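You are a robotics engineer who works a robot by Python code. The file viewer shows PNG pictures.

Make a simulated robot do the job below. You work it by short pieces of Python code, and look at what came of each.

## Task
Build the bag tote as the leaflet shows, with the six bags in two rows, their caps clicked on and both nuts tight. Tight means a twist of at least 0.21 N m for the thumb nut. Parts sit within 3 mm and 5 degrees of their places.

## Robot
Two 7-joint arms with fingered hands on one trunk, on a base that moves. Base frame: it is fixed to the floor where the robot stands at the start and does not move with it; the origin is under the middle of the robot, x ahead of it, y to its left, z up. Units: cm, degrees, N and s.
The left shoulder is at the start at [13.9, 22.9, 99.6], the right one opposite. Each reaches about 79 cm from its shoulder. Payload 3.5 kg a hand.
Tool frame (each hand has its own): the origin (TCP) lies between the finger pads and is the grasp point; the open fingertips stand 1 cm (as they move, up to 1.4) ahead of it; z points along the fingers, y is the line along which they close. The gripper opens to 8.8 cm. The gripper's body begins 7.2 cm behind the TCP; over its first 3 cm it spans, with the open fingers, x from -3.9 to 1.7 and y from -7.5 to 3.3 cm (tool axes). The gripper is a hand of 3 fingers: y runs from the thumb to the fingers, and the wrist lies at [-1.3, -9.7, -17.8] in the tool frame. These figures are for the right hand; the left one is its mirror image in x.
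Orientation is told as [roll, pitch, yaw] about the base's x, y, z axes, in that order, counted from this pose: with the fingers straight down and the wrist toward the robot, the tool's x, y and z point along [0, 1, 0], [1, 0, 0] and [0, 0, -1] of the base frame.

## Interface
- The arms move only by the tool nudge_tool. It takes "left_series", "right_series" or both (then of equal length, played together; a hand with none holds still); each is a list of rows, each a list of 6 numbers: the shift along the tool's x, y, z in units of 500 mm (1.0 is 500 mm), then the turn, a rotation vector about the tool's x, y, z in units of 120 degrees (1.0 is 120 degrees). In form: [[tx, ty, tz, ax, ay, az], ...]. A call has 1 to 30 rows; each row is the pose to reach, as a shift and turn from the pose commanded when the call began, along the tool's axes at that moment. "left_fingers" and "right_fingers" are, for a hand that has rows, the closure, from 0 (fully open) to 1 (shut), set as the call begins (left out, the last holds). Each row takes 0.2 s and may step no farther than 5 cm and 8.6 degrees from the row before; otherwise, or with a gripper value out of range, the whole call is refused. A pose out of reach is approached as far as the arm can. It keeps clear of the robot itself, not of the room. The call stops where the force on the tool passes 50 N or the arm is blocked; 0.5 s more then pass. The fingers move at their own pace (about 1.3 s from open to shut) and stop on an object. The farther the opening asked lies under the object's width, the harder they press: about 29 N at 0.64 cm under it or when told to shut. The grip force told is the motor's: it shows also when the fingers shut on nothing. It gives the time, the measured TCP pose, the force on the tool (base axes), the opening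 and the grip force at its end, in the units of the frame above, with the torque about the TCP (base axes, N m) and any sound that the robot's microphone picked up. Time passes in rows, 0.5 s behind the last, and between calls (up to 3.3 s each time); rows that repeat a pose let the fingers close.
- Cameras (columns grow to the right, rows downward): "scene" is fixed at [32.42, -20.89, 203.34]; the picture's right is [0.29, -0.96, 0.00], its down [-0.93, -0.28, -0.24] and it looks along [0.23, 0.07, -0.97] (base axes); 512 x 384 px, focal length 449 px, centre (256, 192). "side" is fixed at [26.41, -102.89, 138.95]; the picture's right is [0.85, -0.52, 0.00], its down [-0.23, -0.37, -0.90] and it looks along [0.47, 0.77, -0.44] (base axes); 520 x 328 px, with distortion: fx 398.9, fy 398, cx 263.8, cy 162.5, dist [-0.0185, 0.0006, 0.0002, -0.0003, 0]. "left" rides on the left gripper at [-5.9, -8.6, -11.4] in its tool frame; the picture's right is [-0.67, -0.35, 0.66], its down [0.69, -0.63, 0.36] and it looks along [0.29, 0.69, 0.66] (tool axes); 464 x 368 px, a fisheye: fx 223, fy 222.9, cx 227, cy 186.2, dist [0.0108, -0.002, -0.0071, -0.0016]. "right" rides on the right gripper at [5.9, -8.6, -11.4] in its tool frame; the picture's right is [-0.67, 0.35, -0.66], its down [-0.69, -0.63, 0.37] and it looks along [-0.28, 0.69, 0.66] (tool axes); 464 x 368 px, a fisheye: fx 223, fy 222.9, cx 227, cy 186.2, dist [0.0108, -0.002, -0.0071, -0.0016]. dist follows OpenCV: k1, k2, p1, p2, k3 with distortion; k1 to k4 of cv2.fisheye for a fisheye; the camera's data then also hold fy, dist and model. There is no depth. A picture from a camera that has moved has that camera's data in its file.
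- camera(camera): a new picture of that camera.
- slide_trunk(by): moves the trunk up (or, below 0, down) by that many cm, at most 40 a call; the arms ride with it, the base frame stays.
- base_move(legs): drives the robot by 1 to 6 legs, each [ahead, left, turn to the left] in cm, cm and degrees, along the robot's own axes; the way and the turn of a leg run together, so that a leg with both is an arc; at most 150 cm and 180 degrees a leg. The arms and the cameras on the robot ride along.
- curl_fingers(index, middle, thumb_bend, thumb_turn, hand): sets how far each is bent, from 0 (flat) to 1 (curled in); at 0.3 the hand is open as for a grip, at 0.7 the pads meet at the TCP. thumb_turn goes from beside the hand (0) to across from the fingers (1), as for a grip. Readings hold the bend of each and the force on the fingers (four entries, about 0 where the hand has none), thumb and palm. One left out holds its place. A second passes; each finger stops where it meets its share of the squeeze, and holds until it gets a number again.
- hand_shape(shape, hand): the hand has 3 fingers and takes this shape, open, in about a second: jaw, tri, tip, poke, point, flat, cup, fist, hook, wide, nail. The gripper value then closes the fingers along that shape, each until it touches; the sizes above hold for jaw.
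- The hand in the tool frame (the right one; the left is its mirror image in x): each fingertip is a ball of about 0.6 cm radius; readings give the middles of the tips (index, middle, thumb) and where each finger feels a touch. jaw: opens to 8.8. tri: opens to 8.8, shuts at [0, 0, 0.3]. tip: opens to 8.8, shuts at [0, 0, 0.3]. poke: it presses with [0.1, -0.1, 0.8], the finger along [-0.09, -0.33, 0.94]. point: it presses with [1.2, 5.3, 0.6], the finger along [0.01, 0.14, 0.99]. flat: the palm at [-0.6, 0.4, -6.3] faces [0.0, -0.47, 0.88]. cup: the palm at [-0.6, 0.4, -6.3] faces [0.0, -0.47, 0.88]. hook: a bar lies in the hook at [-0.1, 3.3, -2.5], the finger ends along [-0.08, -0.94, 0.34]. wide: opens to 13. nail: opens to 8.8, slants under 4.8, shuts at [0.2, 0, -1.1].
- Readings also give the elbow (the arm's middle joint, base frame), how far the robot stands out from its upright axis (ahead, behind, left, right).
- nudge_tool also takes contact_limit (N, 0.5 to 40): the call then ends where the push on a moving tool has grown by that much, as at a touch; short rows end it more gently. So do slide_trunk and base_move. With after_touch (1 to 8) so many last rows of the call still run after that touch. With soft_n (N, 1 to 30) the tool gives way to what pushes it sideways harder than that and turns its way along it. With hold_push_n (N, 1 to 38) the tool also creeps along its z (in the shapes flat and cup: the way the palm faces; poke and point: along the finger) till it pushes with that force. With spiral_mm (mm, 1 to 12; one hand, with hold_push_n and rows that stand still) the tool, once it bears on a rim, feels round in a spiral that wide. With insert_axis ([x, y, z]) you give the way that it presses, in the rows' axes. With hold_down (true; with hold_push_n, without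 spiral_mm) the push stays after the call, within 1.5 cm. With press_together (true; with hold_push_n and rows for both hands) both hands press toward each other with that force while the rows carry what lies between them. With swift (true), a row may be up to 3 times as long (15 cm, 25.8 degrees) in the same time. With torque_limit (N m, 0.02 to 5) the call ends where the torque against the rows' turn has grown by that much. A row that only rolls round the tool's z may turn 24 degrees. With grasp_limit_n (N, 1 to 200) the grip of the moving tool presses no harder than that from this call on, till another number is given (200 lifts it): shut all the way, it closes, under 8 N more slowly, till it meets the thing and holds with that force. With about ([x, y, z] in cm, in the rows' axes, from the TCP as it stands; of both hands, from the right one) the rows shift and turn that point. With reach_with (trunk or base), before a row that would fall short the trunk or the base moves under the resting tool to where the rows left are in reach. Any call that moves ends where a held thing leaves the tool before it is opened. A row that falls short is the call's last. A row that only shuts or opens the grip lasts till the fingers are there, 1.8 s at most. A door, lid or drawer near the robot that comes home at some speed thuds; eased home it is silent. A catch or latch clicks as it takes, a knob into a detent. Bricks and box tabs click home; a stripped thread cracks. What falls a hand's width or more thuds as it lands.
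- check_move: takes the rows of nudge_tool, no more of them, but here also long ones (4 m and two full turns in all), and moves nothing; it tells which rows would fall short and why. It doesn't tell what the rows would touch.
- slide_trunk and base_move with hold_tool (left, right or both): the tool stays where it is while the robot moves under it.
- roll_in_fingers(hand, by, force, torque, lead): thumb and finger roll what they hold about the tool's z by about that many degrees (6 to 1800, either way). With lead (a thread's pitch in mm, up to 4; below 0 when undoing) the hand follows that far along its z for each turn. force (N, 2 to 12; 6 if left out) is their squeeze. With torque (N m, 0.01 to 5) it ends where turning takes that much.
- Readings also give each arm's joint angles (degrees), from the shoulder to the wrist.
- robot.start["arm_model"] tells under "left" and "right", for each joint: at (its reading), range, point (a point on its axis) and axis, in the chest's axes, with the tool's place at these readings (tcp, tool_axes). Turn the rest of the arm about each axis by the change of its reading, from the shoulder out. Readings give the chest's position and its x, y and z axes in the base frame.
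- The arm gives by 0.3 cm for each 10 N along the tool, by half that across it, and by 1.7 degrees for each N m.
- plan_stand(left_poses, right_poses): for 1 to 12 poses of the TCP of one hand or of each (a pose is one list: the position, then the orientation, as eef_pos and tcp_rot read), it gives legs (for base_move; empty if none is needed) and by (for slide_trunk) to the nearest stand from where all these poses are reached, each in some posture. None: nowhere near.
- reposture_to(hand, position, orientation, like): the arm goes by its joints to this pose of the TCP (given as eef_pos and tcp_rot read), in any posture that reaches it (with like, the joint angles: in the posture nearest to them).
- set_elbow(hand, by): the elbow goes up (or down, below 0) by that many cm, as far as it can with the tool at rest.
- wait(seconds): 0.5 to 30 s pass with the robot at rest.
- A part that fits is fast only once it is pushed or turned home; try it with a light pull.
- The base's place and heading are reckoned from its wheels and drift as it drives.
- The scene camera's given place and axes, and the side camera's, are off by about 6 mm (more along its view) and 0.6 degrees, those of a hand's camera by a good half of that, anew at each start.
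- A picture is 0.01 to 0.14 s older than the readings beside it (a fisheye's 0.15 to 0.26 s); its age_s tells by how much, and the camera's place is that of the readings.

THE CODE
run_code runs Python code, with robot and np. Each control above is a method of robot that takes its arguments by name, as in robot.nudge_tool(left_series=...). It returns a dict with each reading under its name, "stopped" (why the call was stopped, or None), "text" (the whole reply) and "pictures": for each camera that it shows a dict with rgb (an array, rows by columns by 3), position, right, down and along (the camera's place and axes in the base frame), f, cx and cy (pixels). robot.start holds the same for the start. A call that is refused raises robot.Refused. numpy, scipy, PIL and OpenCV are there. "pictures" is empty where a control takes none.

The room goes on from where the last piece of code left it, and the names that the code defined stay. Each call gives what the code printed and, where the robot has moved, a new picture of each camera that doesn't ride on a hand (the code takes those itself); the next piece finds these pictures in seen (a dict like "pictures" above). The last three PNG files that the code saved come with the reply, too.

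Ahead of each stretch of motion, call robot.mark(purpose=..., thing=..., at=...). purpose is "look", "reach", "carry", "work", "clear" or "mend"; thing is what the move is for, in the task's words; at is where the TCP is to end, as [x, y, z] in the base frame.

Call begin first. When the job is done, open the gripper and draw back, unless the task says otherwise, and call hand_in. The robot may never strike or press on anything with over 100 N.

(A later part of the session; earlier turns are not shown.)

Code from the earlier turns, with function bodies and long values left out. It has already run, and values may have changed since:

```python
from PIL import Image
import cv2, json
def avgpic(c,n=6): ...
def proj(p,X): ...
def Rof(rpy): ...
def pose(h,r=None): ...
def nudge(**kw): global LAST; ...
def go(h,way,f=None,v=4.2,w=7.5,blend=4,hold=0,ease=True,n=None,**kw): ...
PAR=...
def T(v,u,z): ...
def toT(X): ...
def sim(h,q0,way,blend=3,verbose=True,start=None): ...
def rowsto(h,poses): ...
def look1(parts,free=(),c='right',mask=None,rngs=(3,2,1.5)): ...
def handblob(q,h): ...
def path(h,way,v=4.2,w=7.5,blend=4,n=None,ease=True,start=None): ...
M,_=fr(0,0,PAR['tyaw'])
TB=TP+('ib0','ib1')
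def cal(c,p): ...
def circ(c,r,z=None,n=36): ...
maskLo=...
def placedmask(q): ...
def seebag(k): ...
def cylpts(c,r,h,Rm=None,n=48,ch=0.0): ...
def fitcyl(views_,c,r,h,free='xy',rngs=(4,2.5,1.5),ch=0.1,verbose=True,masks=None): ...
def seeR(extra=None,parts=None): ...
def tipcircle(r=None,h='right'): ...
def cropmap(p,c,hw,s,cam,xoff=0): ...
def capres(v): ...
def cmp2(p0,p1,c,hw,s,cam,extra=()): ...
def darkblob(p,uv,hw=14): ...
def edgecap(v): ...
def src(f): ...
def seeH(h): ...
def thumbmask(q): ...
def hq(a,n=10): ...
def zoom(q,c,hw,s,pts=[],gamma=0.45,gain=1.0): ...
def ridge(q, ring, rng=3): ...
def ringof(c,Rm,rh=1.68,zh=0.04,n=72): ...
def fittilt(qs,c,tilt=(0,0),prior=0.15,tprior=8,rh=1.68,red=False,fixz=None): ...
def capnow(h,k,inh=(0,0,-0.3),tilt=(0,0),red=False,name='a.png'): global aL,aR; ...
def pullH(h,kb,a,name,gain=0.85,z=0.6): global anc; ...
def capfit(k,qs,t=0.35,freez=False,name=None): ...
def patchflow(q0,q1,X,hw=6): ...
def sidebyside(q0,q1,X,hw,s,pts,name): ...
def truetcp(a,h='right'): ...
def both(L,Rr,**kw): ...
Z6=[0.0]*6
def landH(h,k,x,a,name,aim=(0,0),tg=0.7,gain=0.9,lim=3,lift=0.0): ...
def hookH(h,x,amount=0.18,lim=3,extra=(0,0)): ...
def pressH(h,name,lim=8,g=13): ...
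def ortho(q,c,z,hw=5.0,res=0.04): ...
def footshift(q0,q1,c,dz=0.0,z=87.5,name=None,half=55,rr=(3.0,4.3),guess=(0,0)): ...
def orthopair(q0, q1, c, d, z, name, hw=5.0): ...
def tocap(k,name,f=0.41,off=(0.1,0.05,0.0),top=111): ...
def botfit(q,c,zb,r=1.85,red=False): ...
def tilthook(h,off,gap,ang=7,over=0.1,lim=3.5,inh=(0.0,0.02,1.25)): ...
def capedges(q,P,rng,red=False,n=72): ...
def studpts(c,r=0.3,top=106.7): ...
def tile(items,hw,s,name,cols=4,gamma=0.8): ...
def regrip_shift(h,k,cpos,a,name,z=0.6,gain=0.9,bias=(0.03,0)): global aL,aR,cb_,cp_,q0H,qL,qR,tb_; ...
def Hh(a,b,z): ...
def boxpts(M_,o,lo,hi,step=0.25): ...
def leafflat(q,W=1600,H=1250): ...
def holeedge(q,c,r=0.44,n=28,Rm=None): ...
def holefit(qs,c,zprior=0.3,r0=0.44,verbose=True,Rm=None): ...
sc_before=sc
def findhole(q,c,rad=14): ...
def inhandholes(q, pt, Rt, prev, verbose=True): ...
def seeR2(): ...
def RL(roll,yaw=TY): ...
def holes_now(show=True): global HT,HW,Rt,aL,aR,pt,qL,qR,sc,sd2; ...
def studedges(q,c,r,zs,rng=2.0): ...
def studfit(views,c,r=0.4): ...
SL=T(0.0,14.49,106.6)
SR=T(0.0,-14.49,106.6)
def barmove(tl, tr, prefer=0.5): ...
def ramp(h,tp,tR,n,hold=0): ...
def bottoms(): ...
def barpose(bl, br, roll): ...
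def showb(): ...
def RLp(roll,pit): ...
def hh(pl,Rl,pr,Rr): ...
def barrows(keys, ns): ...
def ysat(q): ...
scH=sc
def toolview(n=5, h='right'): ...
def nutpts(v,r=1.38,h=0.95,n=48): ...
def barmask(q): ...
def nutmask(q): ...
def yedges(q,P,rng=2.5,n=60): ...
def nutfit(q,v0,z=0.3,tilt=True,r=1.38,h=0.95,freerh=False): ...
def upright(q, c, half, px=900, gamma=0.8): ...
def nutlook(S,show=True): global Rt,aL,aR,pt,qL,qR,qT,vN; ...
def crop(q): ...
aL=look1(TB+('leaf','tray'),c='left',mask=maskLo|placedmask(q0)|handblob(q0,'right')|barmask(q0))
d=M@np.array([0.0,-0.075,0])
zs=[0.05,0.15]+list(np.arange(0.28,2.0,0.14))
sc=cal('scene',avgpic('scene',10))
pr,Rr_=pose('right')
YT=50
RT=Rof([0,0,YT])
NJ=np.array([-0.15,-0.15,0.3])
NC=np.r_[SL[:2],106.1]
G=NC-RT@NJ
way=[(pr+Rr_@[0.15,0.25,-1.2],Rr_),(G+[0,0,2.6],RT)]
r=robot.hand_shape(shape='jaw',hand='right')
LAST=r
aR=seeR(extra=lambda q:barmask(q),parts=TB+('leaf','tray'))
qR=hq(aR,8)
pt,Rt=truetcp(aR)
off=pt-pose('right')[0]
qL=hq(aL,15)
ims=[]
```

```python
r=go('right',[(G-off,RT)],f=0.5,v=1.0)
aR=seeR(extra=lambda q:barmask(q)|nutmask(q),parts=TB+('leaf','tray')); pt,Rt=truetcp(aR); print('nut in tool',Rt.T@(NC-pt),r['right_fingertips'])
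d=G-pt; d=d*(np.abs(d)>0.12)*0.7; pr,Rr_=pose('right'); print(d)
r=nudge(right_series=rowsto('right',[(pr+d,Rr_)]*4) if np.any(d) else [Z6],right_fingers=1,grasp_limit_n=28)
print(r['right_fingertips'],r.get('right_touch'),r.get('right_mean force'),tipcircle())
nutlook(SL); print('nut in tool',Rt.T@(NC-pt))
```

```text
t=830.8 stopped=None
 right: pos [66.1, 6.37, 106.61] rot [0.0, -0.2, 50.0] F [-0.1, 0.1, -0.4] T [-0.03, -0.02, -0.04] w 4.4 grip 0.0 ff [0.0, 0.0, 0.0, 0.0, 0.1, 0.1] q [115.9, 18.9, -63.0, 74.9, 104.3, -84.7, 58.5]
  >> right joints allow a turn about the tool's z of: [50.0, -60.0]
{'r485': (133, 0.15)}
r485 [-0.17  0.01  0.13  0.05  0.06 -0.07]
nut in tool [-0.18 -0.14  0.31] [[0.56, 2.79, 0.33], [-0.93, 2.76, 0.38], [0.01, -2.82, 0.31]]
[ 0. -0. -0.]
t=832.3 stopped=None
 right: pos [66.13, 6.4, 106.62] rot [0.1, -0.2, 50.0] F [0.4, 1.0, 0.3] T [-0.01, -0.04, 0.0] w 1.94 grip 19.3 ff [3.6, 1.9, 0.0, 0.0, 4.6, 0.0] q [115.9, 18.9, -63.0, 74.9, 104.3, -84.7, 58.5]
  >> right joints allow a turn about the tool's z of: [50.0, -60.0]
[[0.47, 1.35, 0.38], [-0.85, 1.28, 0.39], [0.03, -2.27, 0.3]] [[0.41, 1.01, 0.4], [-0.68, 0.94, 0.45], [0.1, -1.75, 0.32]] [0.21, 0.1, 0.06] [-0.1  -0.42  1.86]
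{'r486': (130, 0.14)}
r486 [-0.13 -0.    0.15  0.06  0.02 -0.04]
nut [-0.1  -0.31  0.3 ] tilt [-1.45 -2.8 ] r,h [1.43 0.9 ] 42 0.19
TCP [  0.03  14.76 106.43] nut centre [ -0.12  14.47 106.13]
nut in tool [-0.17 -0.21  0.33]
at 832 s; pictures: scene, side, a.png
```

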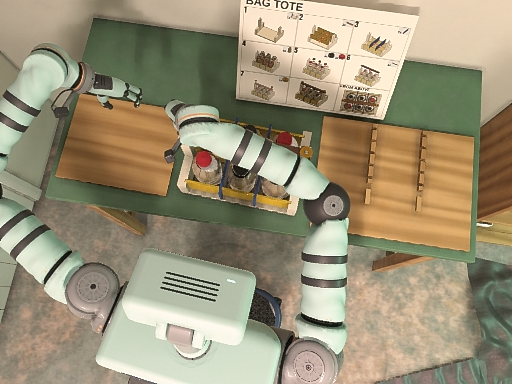

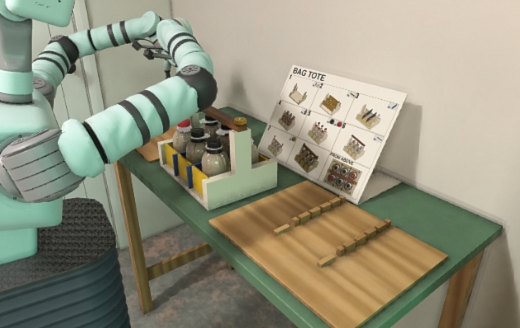

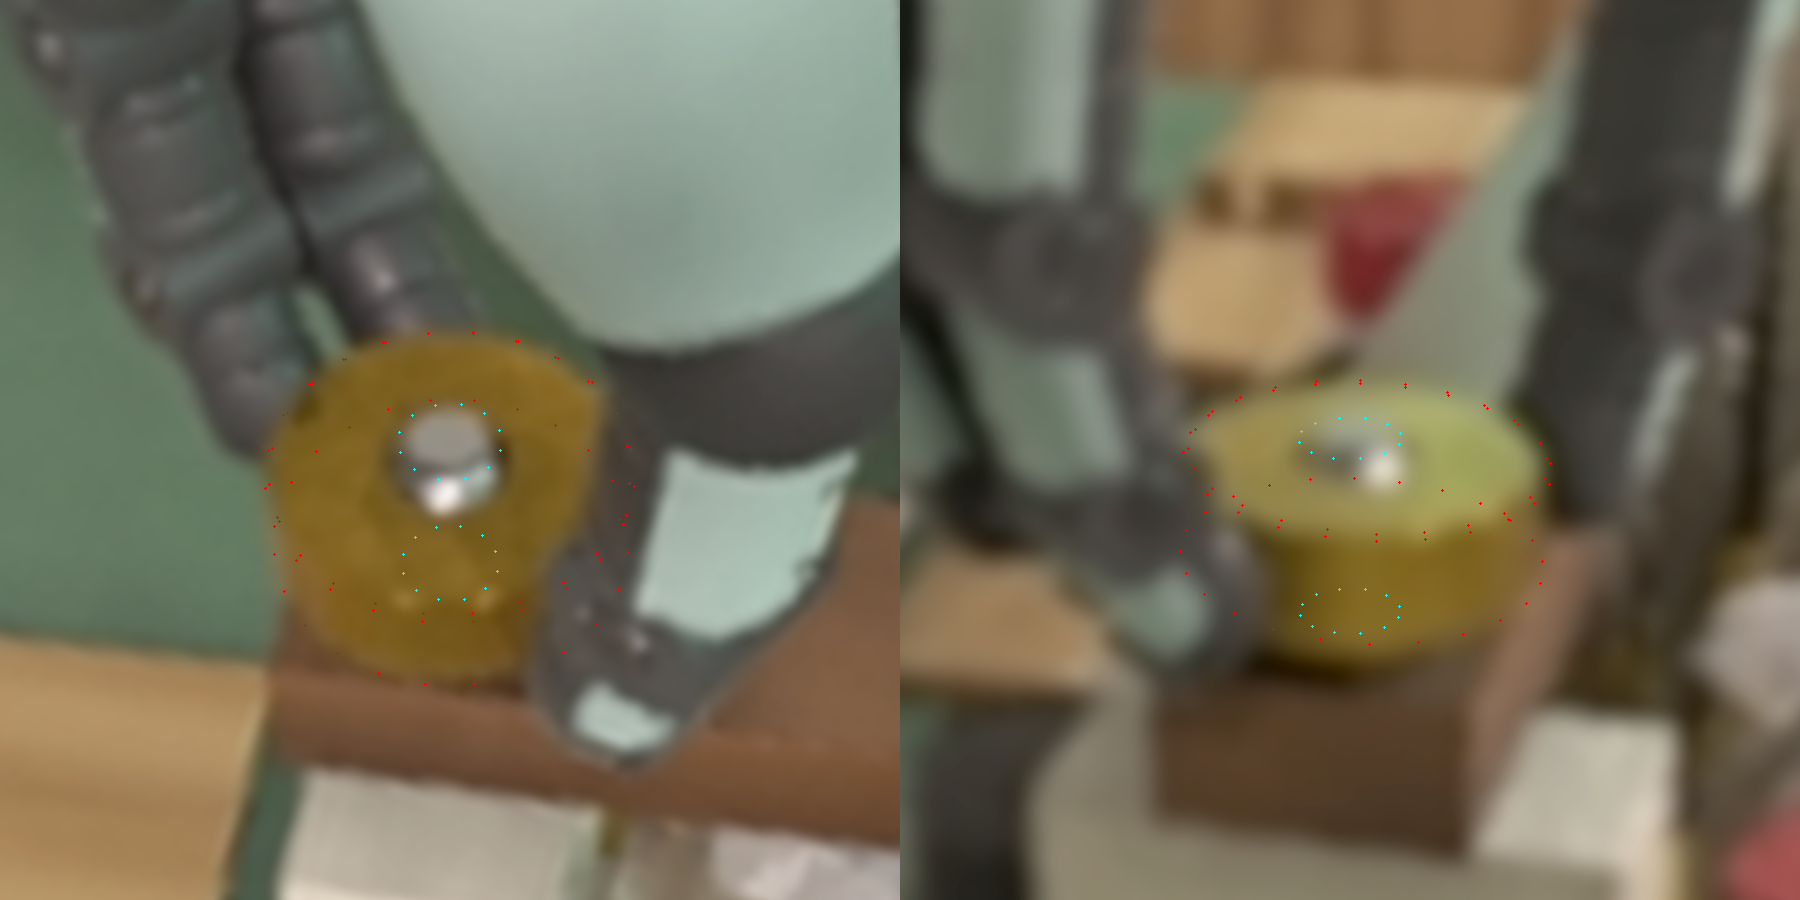

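```python
robot.mark(purpose='work',thing='thumb nut',at=[float(x) for x in pose('right')[0]])
rows=[Z6]*3+[[0,0,0,0,0,3.0*(i+1)/120] for i in range(15)]
r=nudge(right_series=rows,about=[-0.17,-0.22,0.3],torque_limit=0.3,contact_limit=9)
print(r['right_fingertips'],r.get('right_touch'),r['right_ft_torque'],[k for k in r if not k.startswith(('left_','right_'))])
nutlook(SL); rr=(NC-pt)/100; print('twist about the stud',r['right_ft_torque'][2]-np.cross(rr,r['right_ft_force'])[2])
```

```text
t=835.1 stopped=stopped in row 10 (right hand): the torque grew by the amount asked; the commanded pose is now the measured one
 right: pos [66.11, 6.51, 106.54] rot [0.3, -0.3, 34.1] F [0.0, 1.7, 0.4] T [0.01, 0.0, 0.36] w 1.32 grip 27.8 ff [20.9, 9.8, 0.0, 0.1, 30.7, 0.0] q [120.7, 18.2, -68.6, 75.8, 102.6, -88.5, 79.4]
  >> right joints allow a turn about the tool's z of: [30.0, -80.0] | stopped in row 10 (right hand): the torque grew by the amount asked; the commanded pose is now the measured one
[[0.57, 1.15, 0.29], [-0.95, 1.2, 0.27], [-0.6, -2.0, 0.21]] [[0.5, 0.98, 0.33], [-0.85, 0.85, 0.19], [-0.35, -1.68, 0.21]] [0.01, 0.0, 0.36] ['stopped', 'text', 'clock', "right joints allow a turn about the tool's z of", 'trunk travel left (down, up)', 'robot x, y, heading', 'stands out', 'chest position', 'chest axes', 'stopped in row 10 (right hand)', 'pictures']
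{'r487': (99, 0.24)}
r487 [-0.12  0.    0.02  0.03  0.05 -0.02]
nut [-0.19 -0.31  0.3 ] tilt [-2.72 -7.12] r,h [1.42 0.9 ] 41 0.28
TCP [  0.07  14.83 106.36] nut centre [ -0.1   14.51 106.06]
twist about the stud 0.360792668686655
at 835 s; pictures: scene, side, a.png
```

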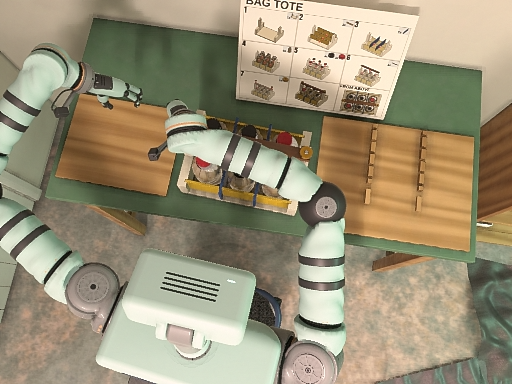

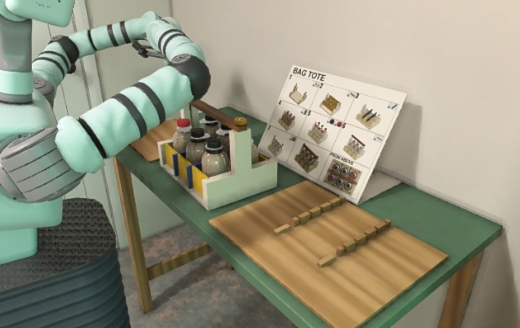

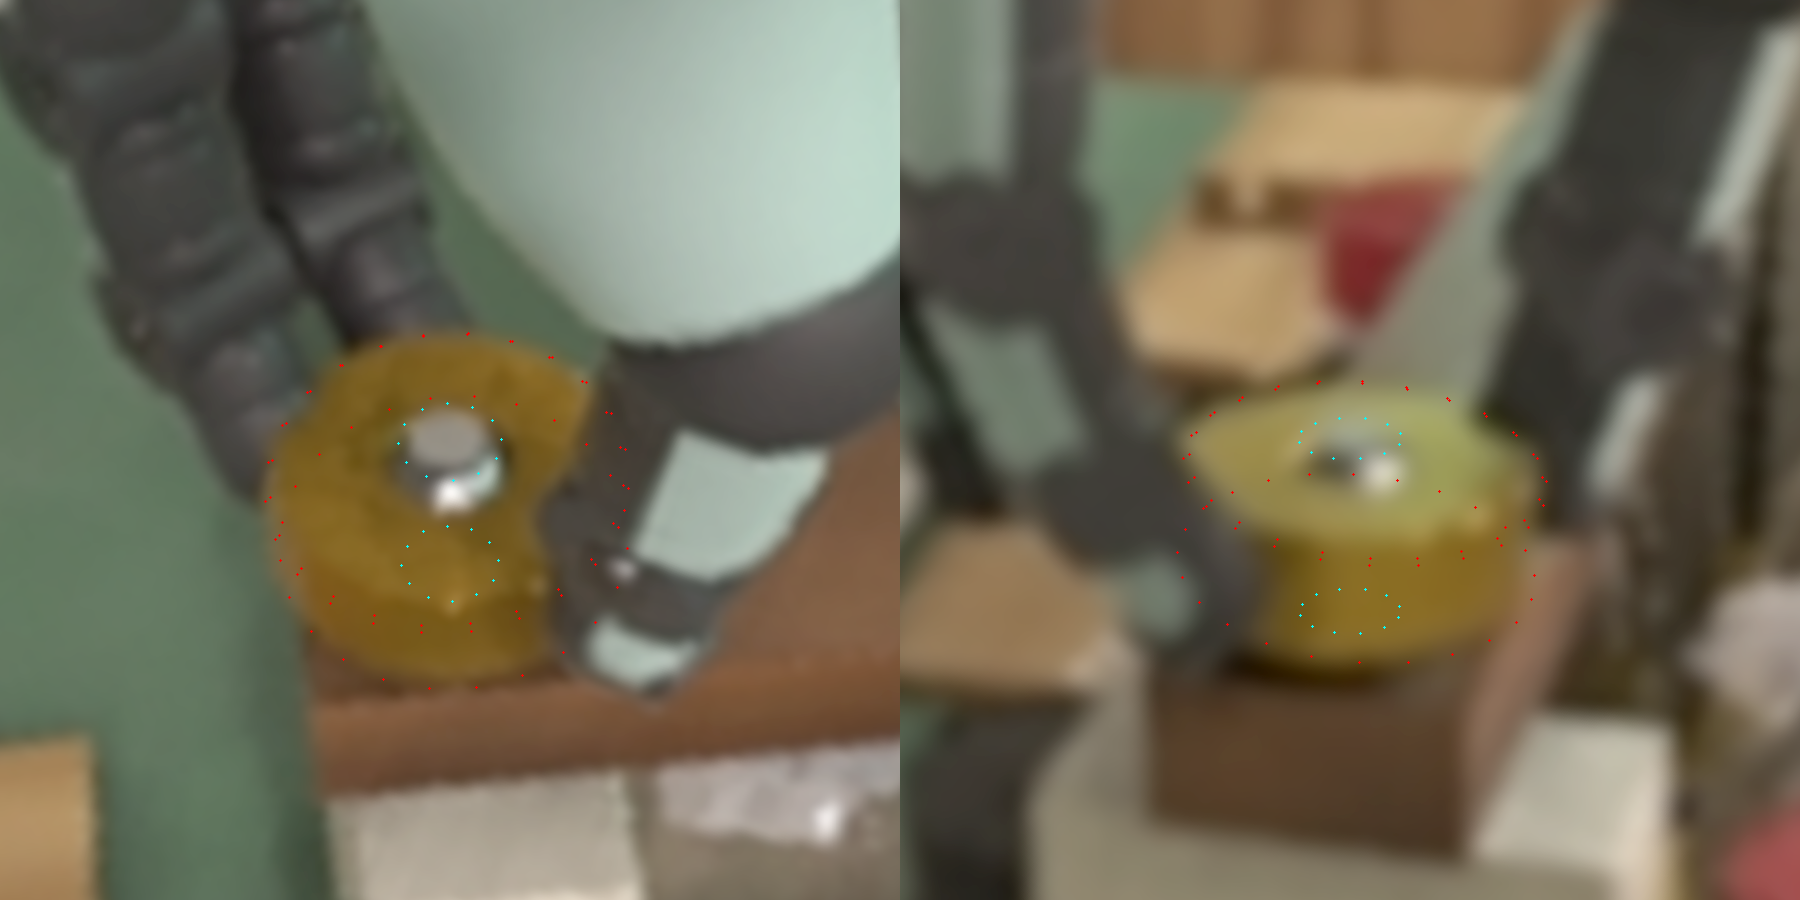

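```python
pr,Rr_=pose('right'); way=[(pr+[0,0,6],Rr_),([62,-12,114],[0,0,40]),([58,-38,113],[0,0,50])]
sim('right',LAST['right_joint angles'],way,blend=4)
wayL=[([63,27,110],[0,0,-55])]; sim('left',LAST['left_joint angles'],wayL)
robot.mark(purpose='clear',thing='bag tote',at=[58,-38,113])
Rr2=[Z6]*3+path('right',way,blend=4); Lr=[Z6]*3+path('left',wayL,v=1.5)
r=both(Lr,Rr2,right_fingers=0,left_fingers=0)
aR=seeR(extra=lambda q:barmask(q),parts=TB+('leaf','tray')); qR=hq(aR,10)
q0=cal('left',avgpic('left',1)); aL=look1(TB+('leaf','tray'),c='left',mask=maskLo|placedmask(q0)|handblob(q0,'right')|barmask(q0)); qL=hq(aL,10)
sc=cal('scene',avgpic('scene',12)); sd2=cal('side',avgpic('side',10))
Image.fromarray(np.hstack([crop(sc_before),crop(sc)])).save('b.png')
Image.fromarray(np.hstack([upright(qR,T(0,0,96),20,900)[0],upright(qL,T(0,0,96),20,900)[0]])).save('a.png')
for k in 'ABCDEF': capfit(k,[sc,qL,qR],t=0.42)
```

```text
[ 85. 101. -37. 115. 149. -90.  22.] elbow [ 32.49 -62.86 118.9 ] min clear [20.2 20.5 16.8 15.6] margin 15
[ 91. 105. -59.  93. 159. -93. -11.] elbow [ 31.36  40.15 118.83] min clear [39.9 31.5 26.6 26.1] margin 5
t=841.4 stopped=None
 left: pos [62.99, 26.97, 109.92] rot [-0.1, 0.0, -55.2] F [0.2, -0.6, -0.6] T [-0.03, 0.03, 0.02] w 8.82 grip 0.1 ff [0.0, 0.0, 0.1, 0.0, 0.0, 0.0] q [90.2, 105.0, -58.4, 92.7, 159.9, -93.5, -12.1]
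 right: pos [57.77, -38.02, 112.81] rot [-0.2, -0.1, 49.6] F [0.3, -0.8, -0.2] T [0.01, 0.0, 0.01] w 8.7 grip 0.1 ff [0.1, 0.0, 0.1, 0.1, 0.0, 0.0] q [87.4, 101.7, -38.9, 116.4, 148.7, -88.6, 22.7]
  >> left joints allow a turn about the tool's z of: [10.0, -130.0] | right joints allow a turn about the tool's z of: [100.0, -20.0]
{'r488': (212, 0.18)}
r488 [-0.04  0.04 -0.15 -0.01 -0.06  0.04]
{'l489': (251, 0.24)}
l489 [-0.07  0.18 -0.08 -0.05  0.08 -0.04]
A cap at [  4.51  -8.93 100.26] err [0.01 0.07] 0.07 r 1.82 [52, 13, 14]
B cap at [ -4.41  -8.94 100.26] err [0.09 0.06] 0.11 r 1.83 [37, 36, 30]
C cap at [  4.51  -0.08 100.26] err [ 0.01 -0.08] 0.08 r 1.82 [16, 17, 22]
D cap at [ -4.6   -0.04 100.26] err [-0.1  -0.04] 0.11 r 1.8 [36, 44, 43]
E cap at [  4.42   9.06 100.26] err [-0.08  0.06] 0.1 r 1.86 [19, 3, 21]
F cap at [ -4.42   9.19 100.26] err [0.08 0.19] 0.21 r 1.82 [72, 72, 72]
at 841 s; pictures: scene, side, b.png, a.png
```

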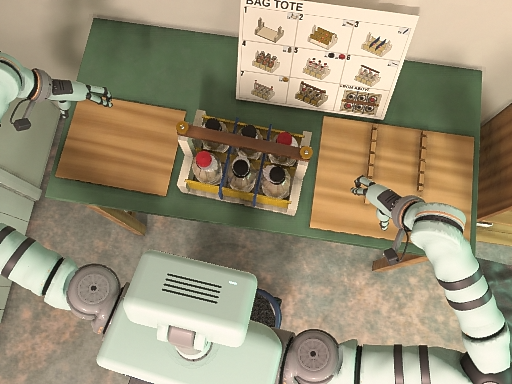

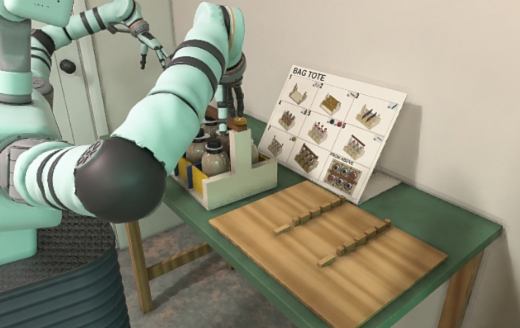

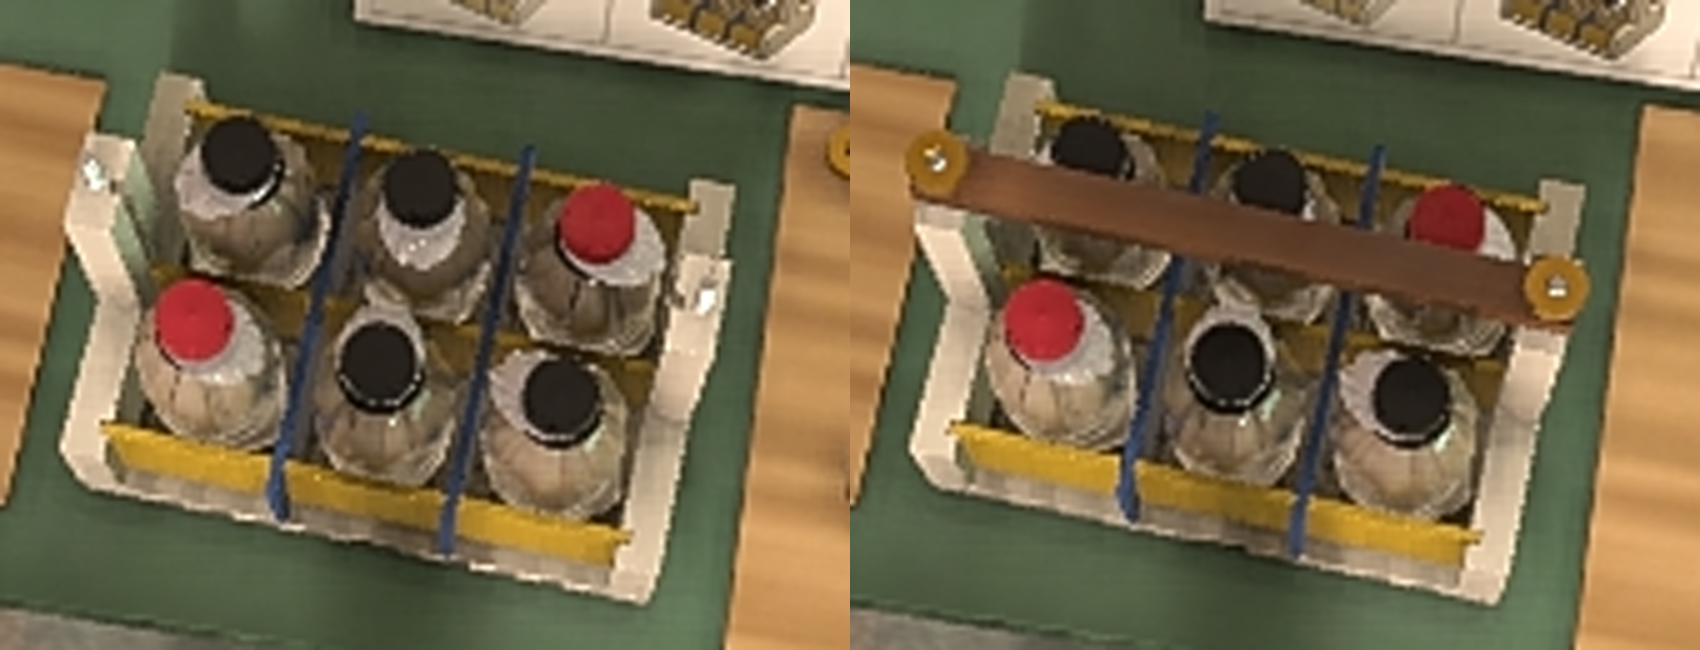

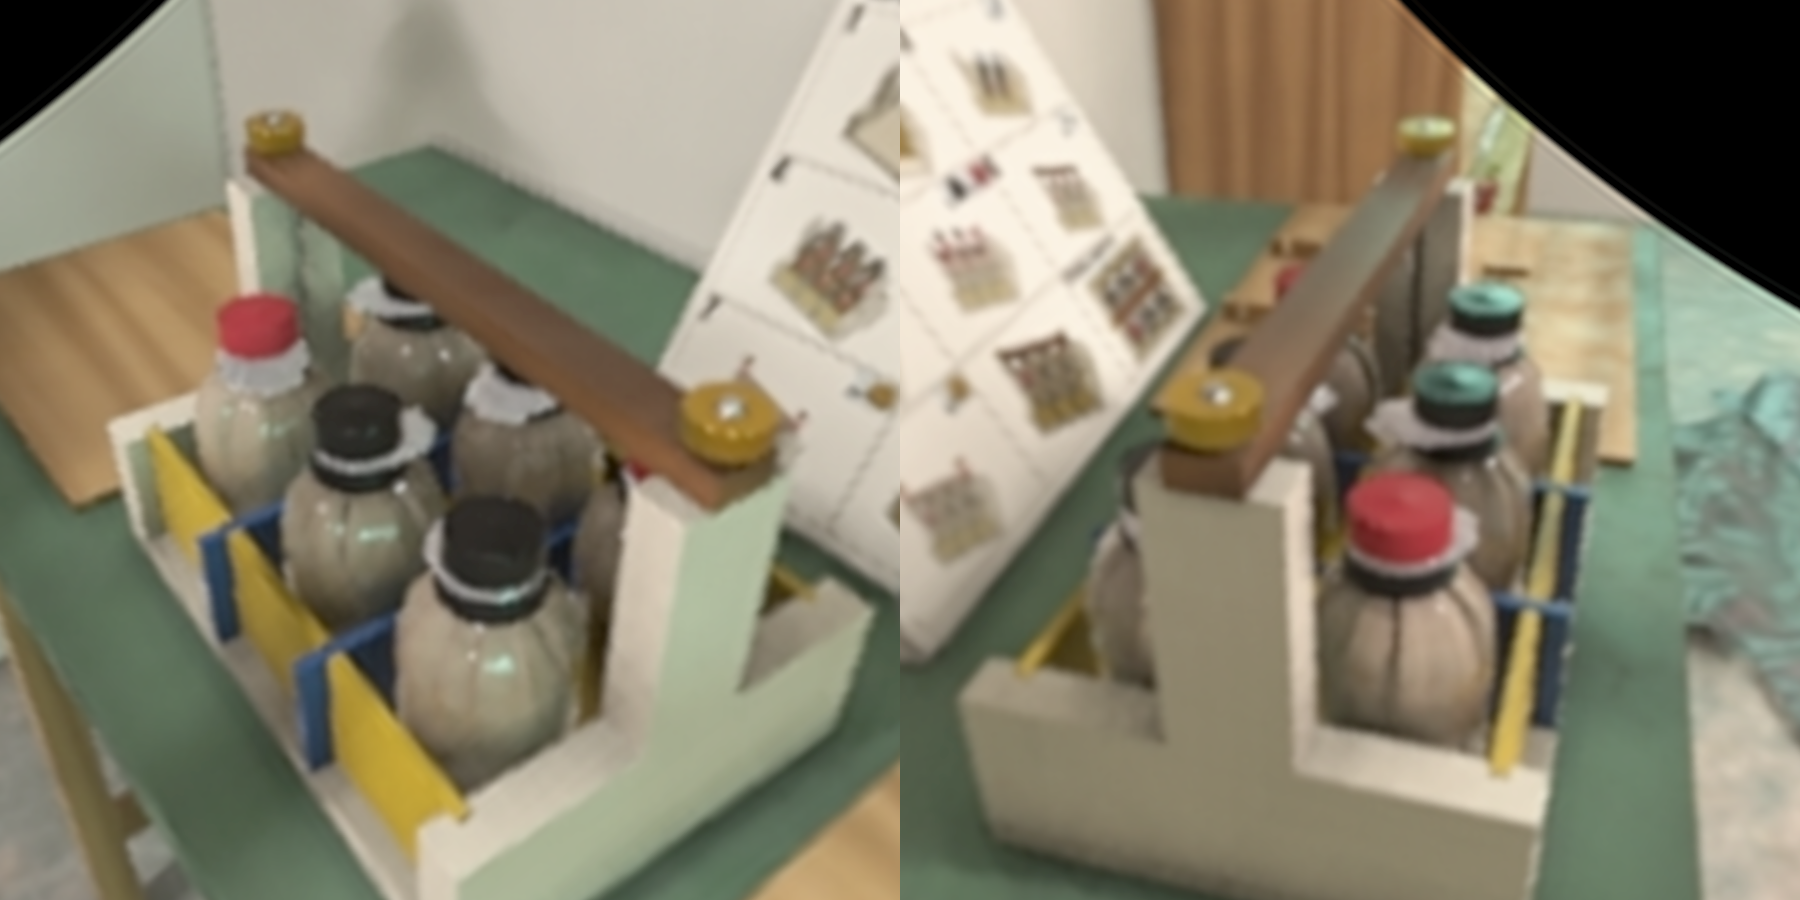

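```python
for qs in ([sc],[sc,qL],[sc,qR],[qL,qR]): capfit('F',qs,t=0.42)
capfit('F',[sc,qL,qR],t=0.42,freez=True)
for k in 'BD': capfit(k,[sc,qL,qR],t=0.42,freez=True)
for S in (SL,SR): fitcyl([ysat(q) for q in (qL,qR,sc)],[S[0],S[1],106.55],1.4,1.0,free='xyz',ch=0.05,rngs=(1.5,1.2))
# the leaflet's last two panels beside the real thing
A=np.array([PAR['l3x'],PAR['l3y'],PAR['l3z']]); B=np.array([PAR['l2x'],PAR['l2y'],PAR['l2z']]); C=np.array([PAR['l0x'],PAR['l0y'],PAR['l0z']])
u,v=np.meshgrid(np.linspace(0.3,1,1100),np.linspace(0.62,1,440)); X=A+u.reshape(-1,1)*(B-A)+v.reshape(-1,1)*(C-A); U=proj(sc,X).reshape(440,1100,2).astype(np.float32)
Image.fromarray(np.hstack([cv2.remap(sc['rgb'],U[...,0],U[...,1],cv2.INTER_LANCZOS4),cv2.resize(crop(sc),(575,440))])).save('a.png')
```

```text
F cap at [ -4.43   9.17 100.26] err [0.07 0.17] 0.18 r 1.84 [72]
F cap at [ -4.42   9.21 100.26] err [0.08 0.21] 0.23 r 1.83 [72, 72]
F cap at [ -4.43   9.16 100.26] err [0.07 0.16] 0.17 r 1.82 [72, 72]
F cap at [ -4.41   9.24 100.26] err [0.09 0.24] 0.26 r 1.82 [72, 72]
F cap at [ -4.4    9.2  100.19] err [0.1 0.2] 0.22 r 1.83 [72, 72, 72]
B cap at [ -4.41  -8.92 100.21] err [0.09 0.08] 0.12 r 1.8 [37, 36, 31]
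D cap at [ -4.59  -0.02 100.22] err [-0.09 -0.02] 0.09 r 1.8 [36, 44, 43]
{'x': 66.18, 'y': 6.01, 'z': 106.45, 'r': 1.4, 'h': 1.0} [30, 34, 41] 0.36
{'x': 67.8, 'y': -22.92, 'z': 106.62, 'r': 1.4, 'h': 1.0} [42, 43, 33] 0.4
at 841 s; pictures: a.png
```

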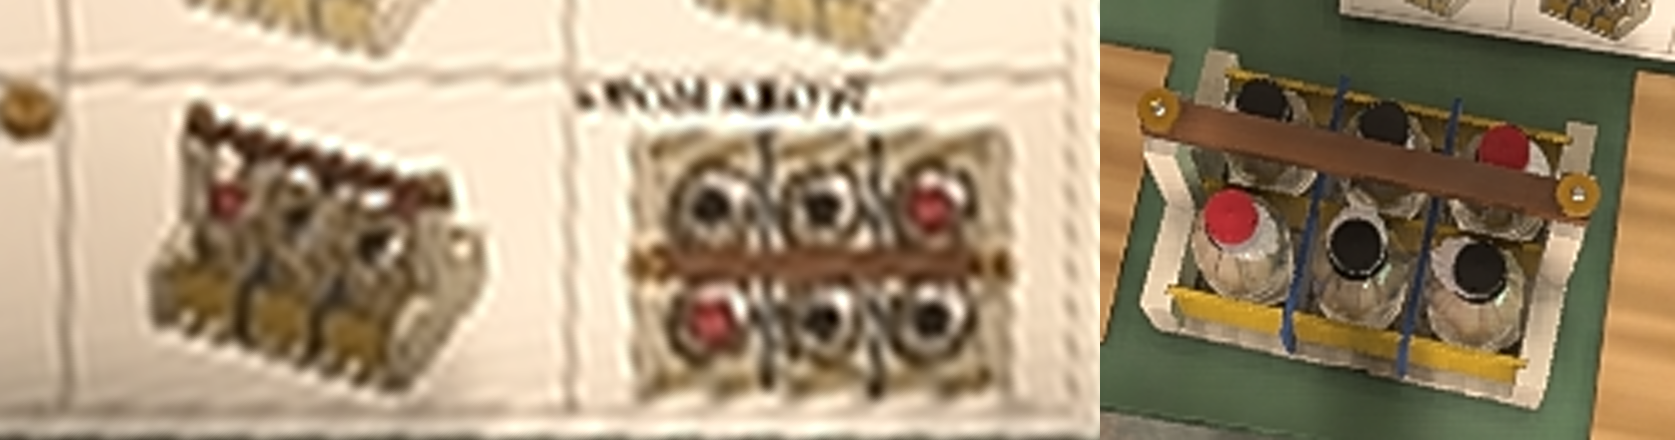

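Request:
hand_in()

```text
Handed in.
```

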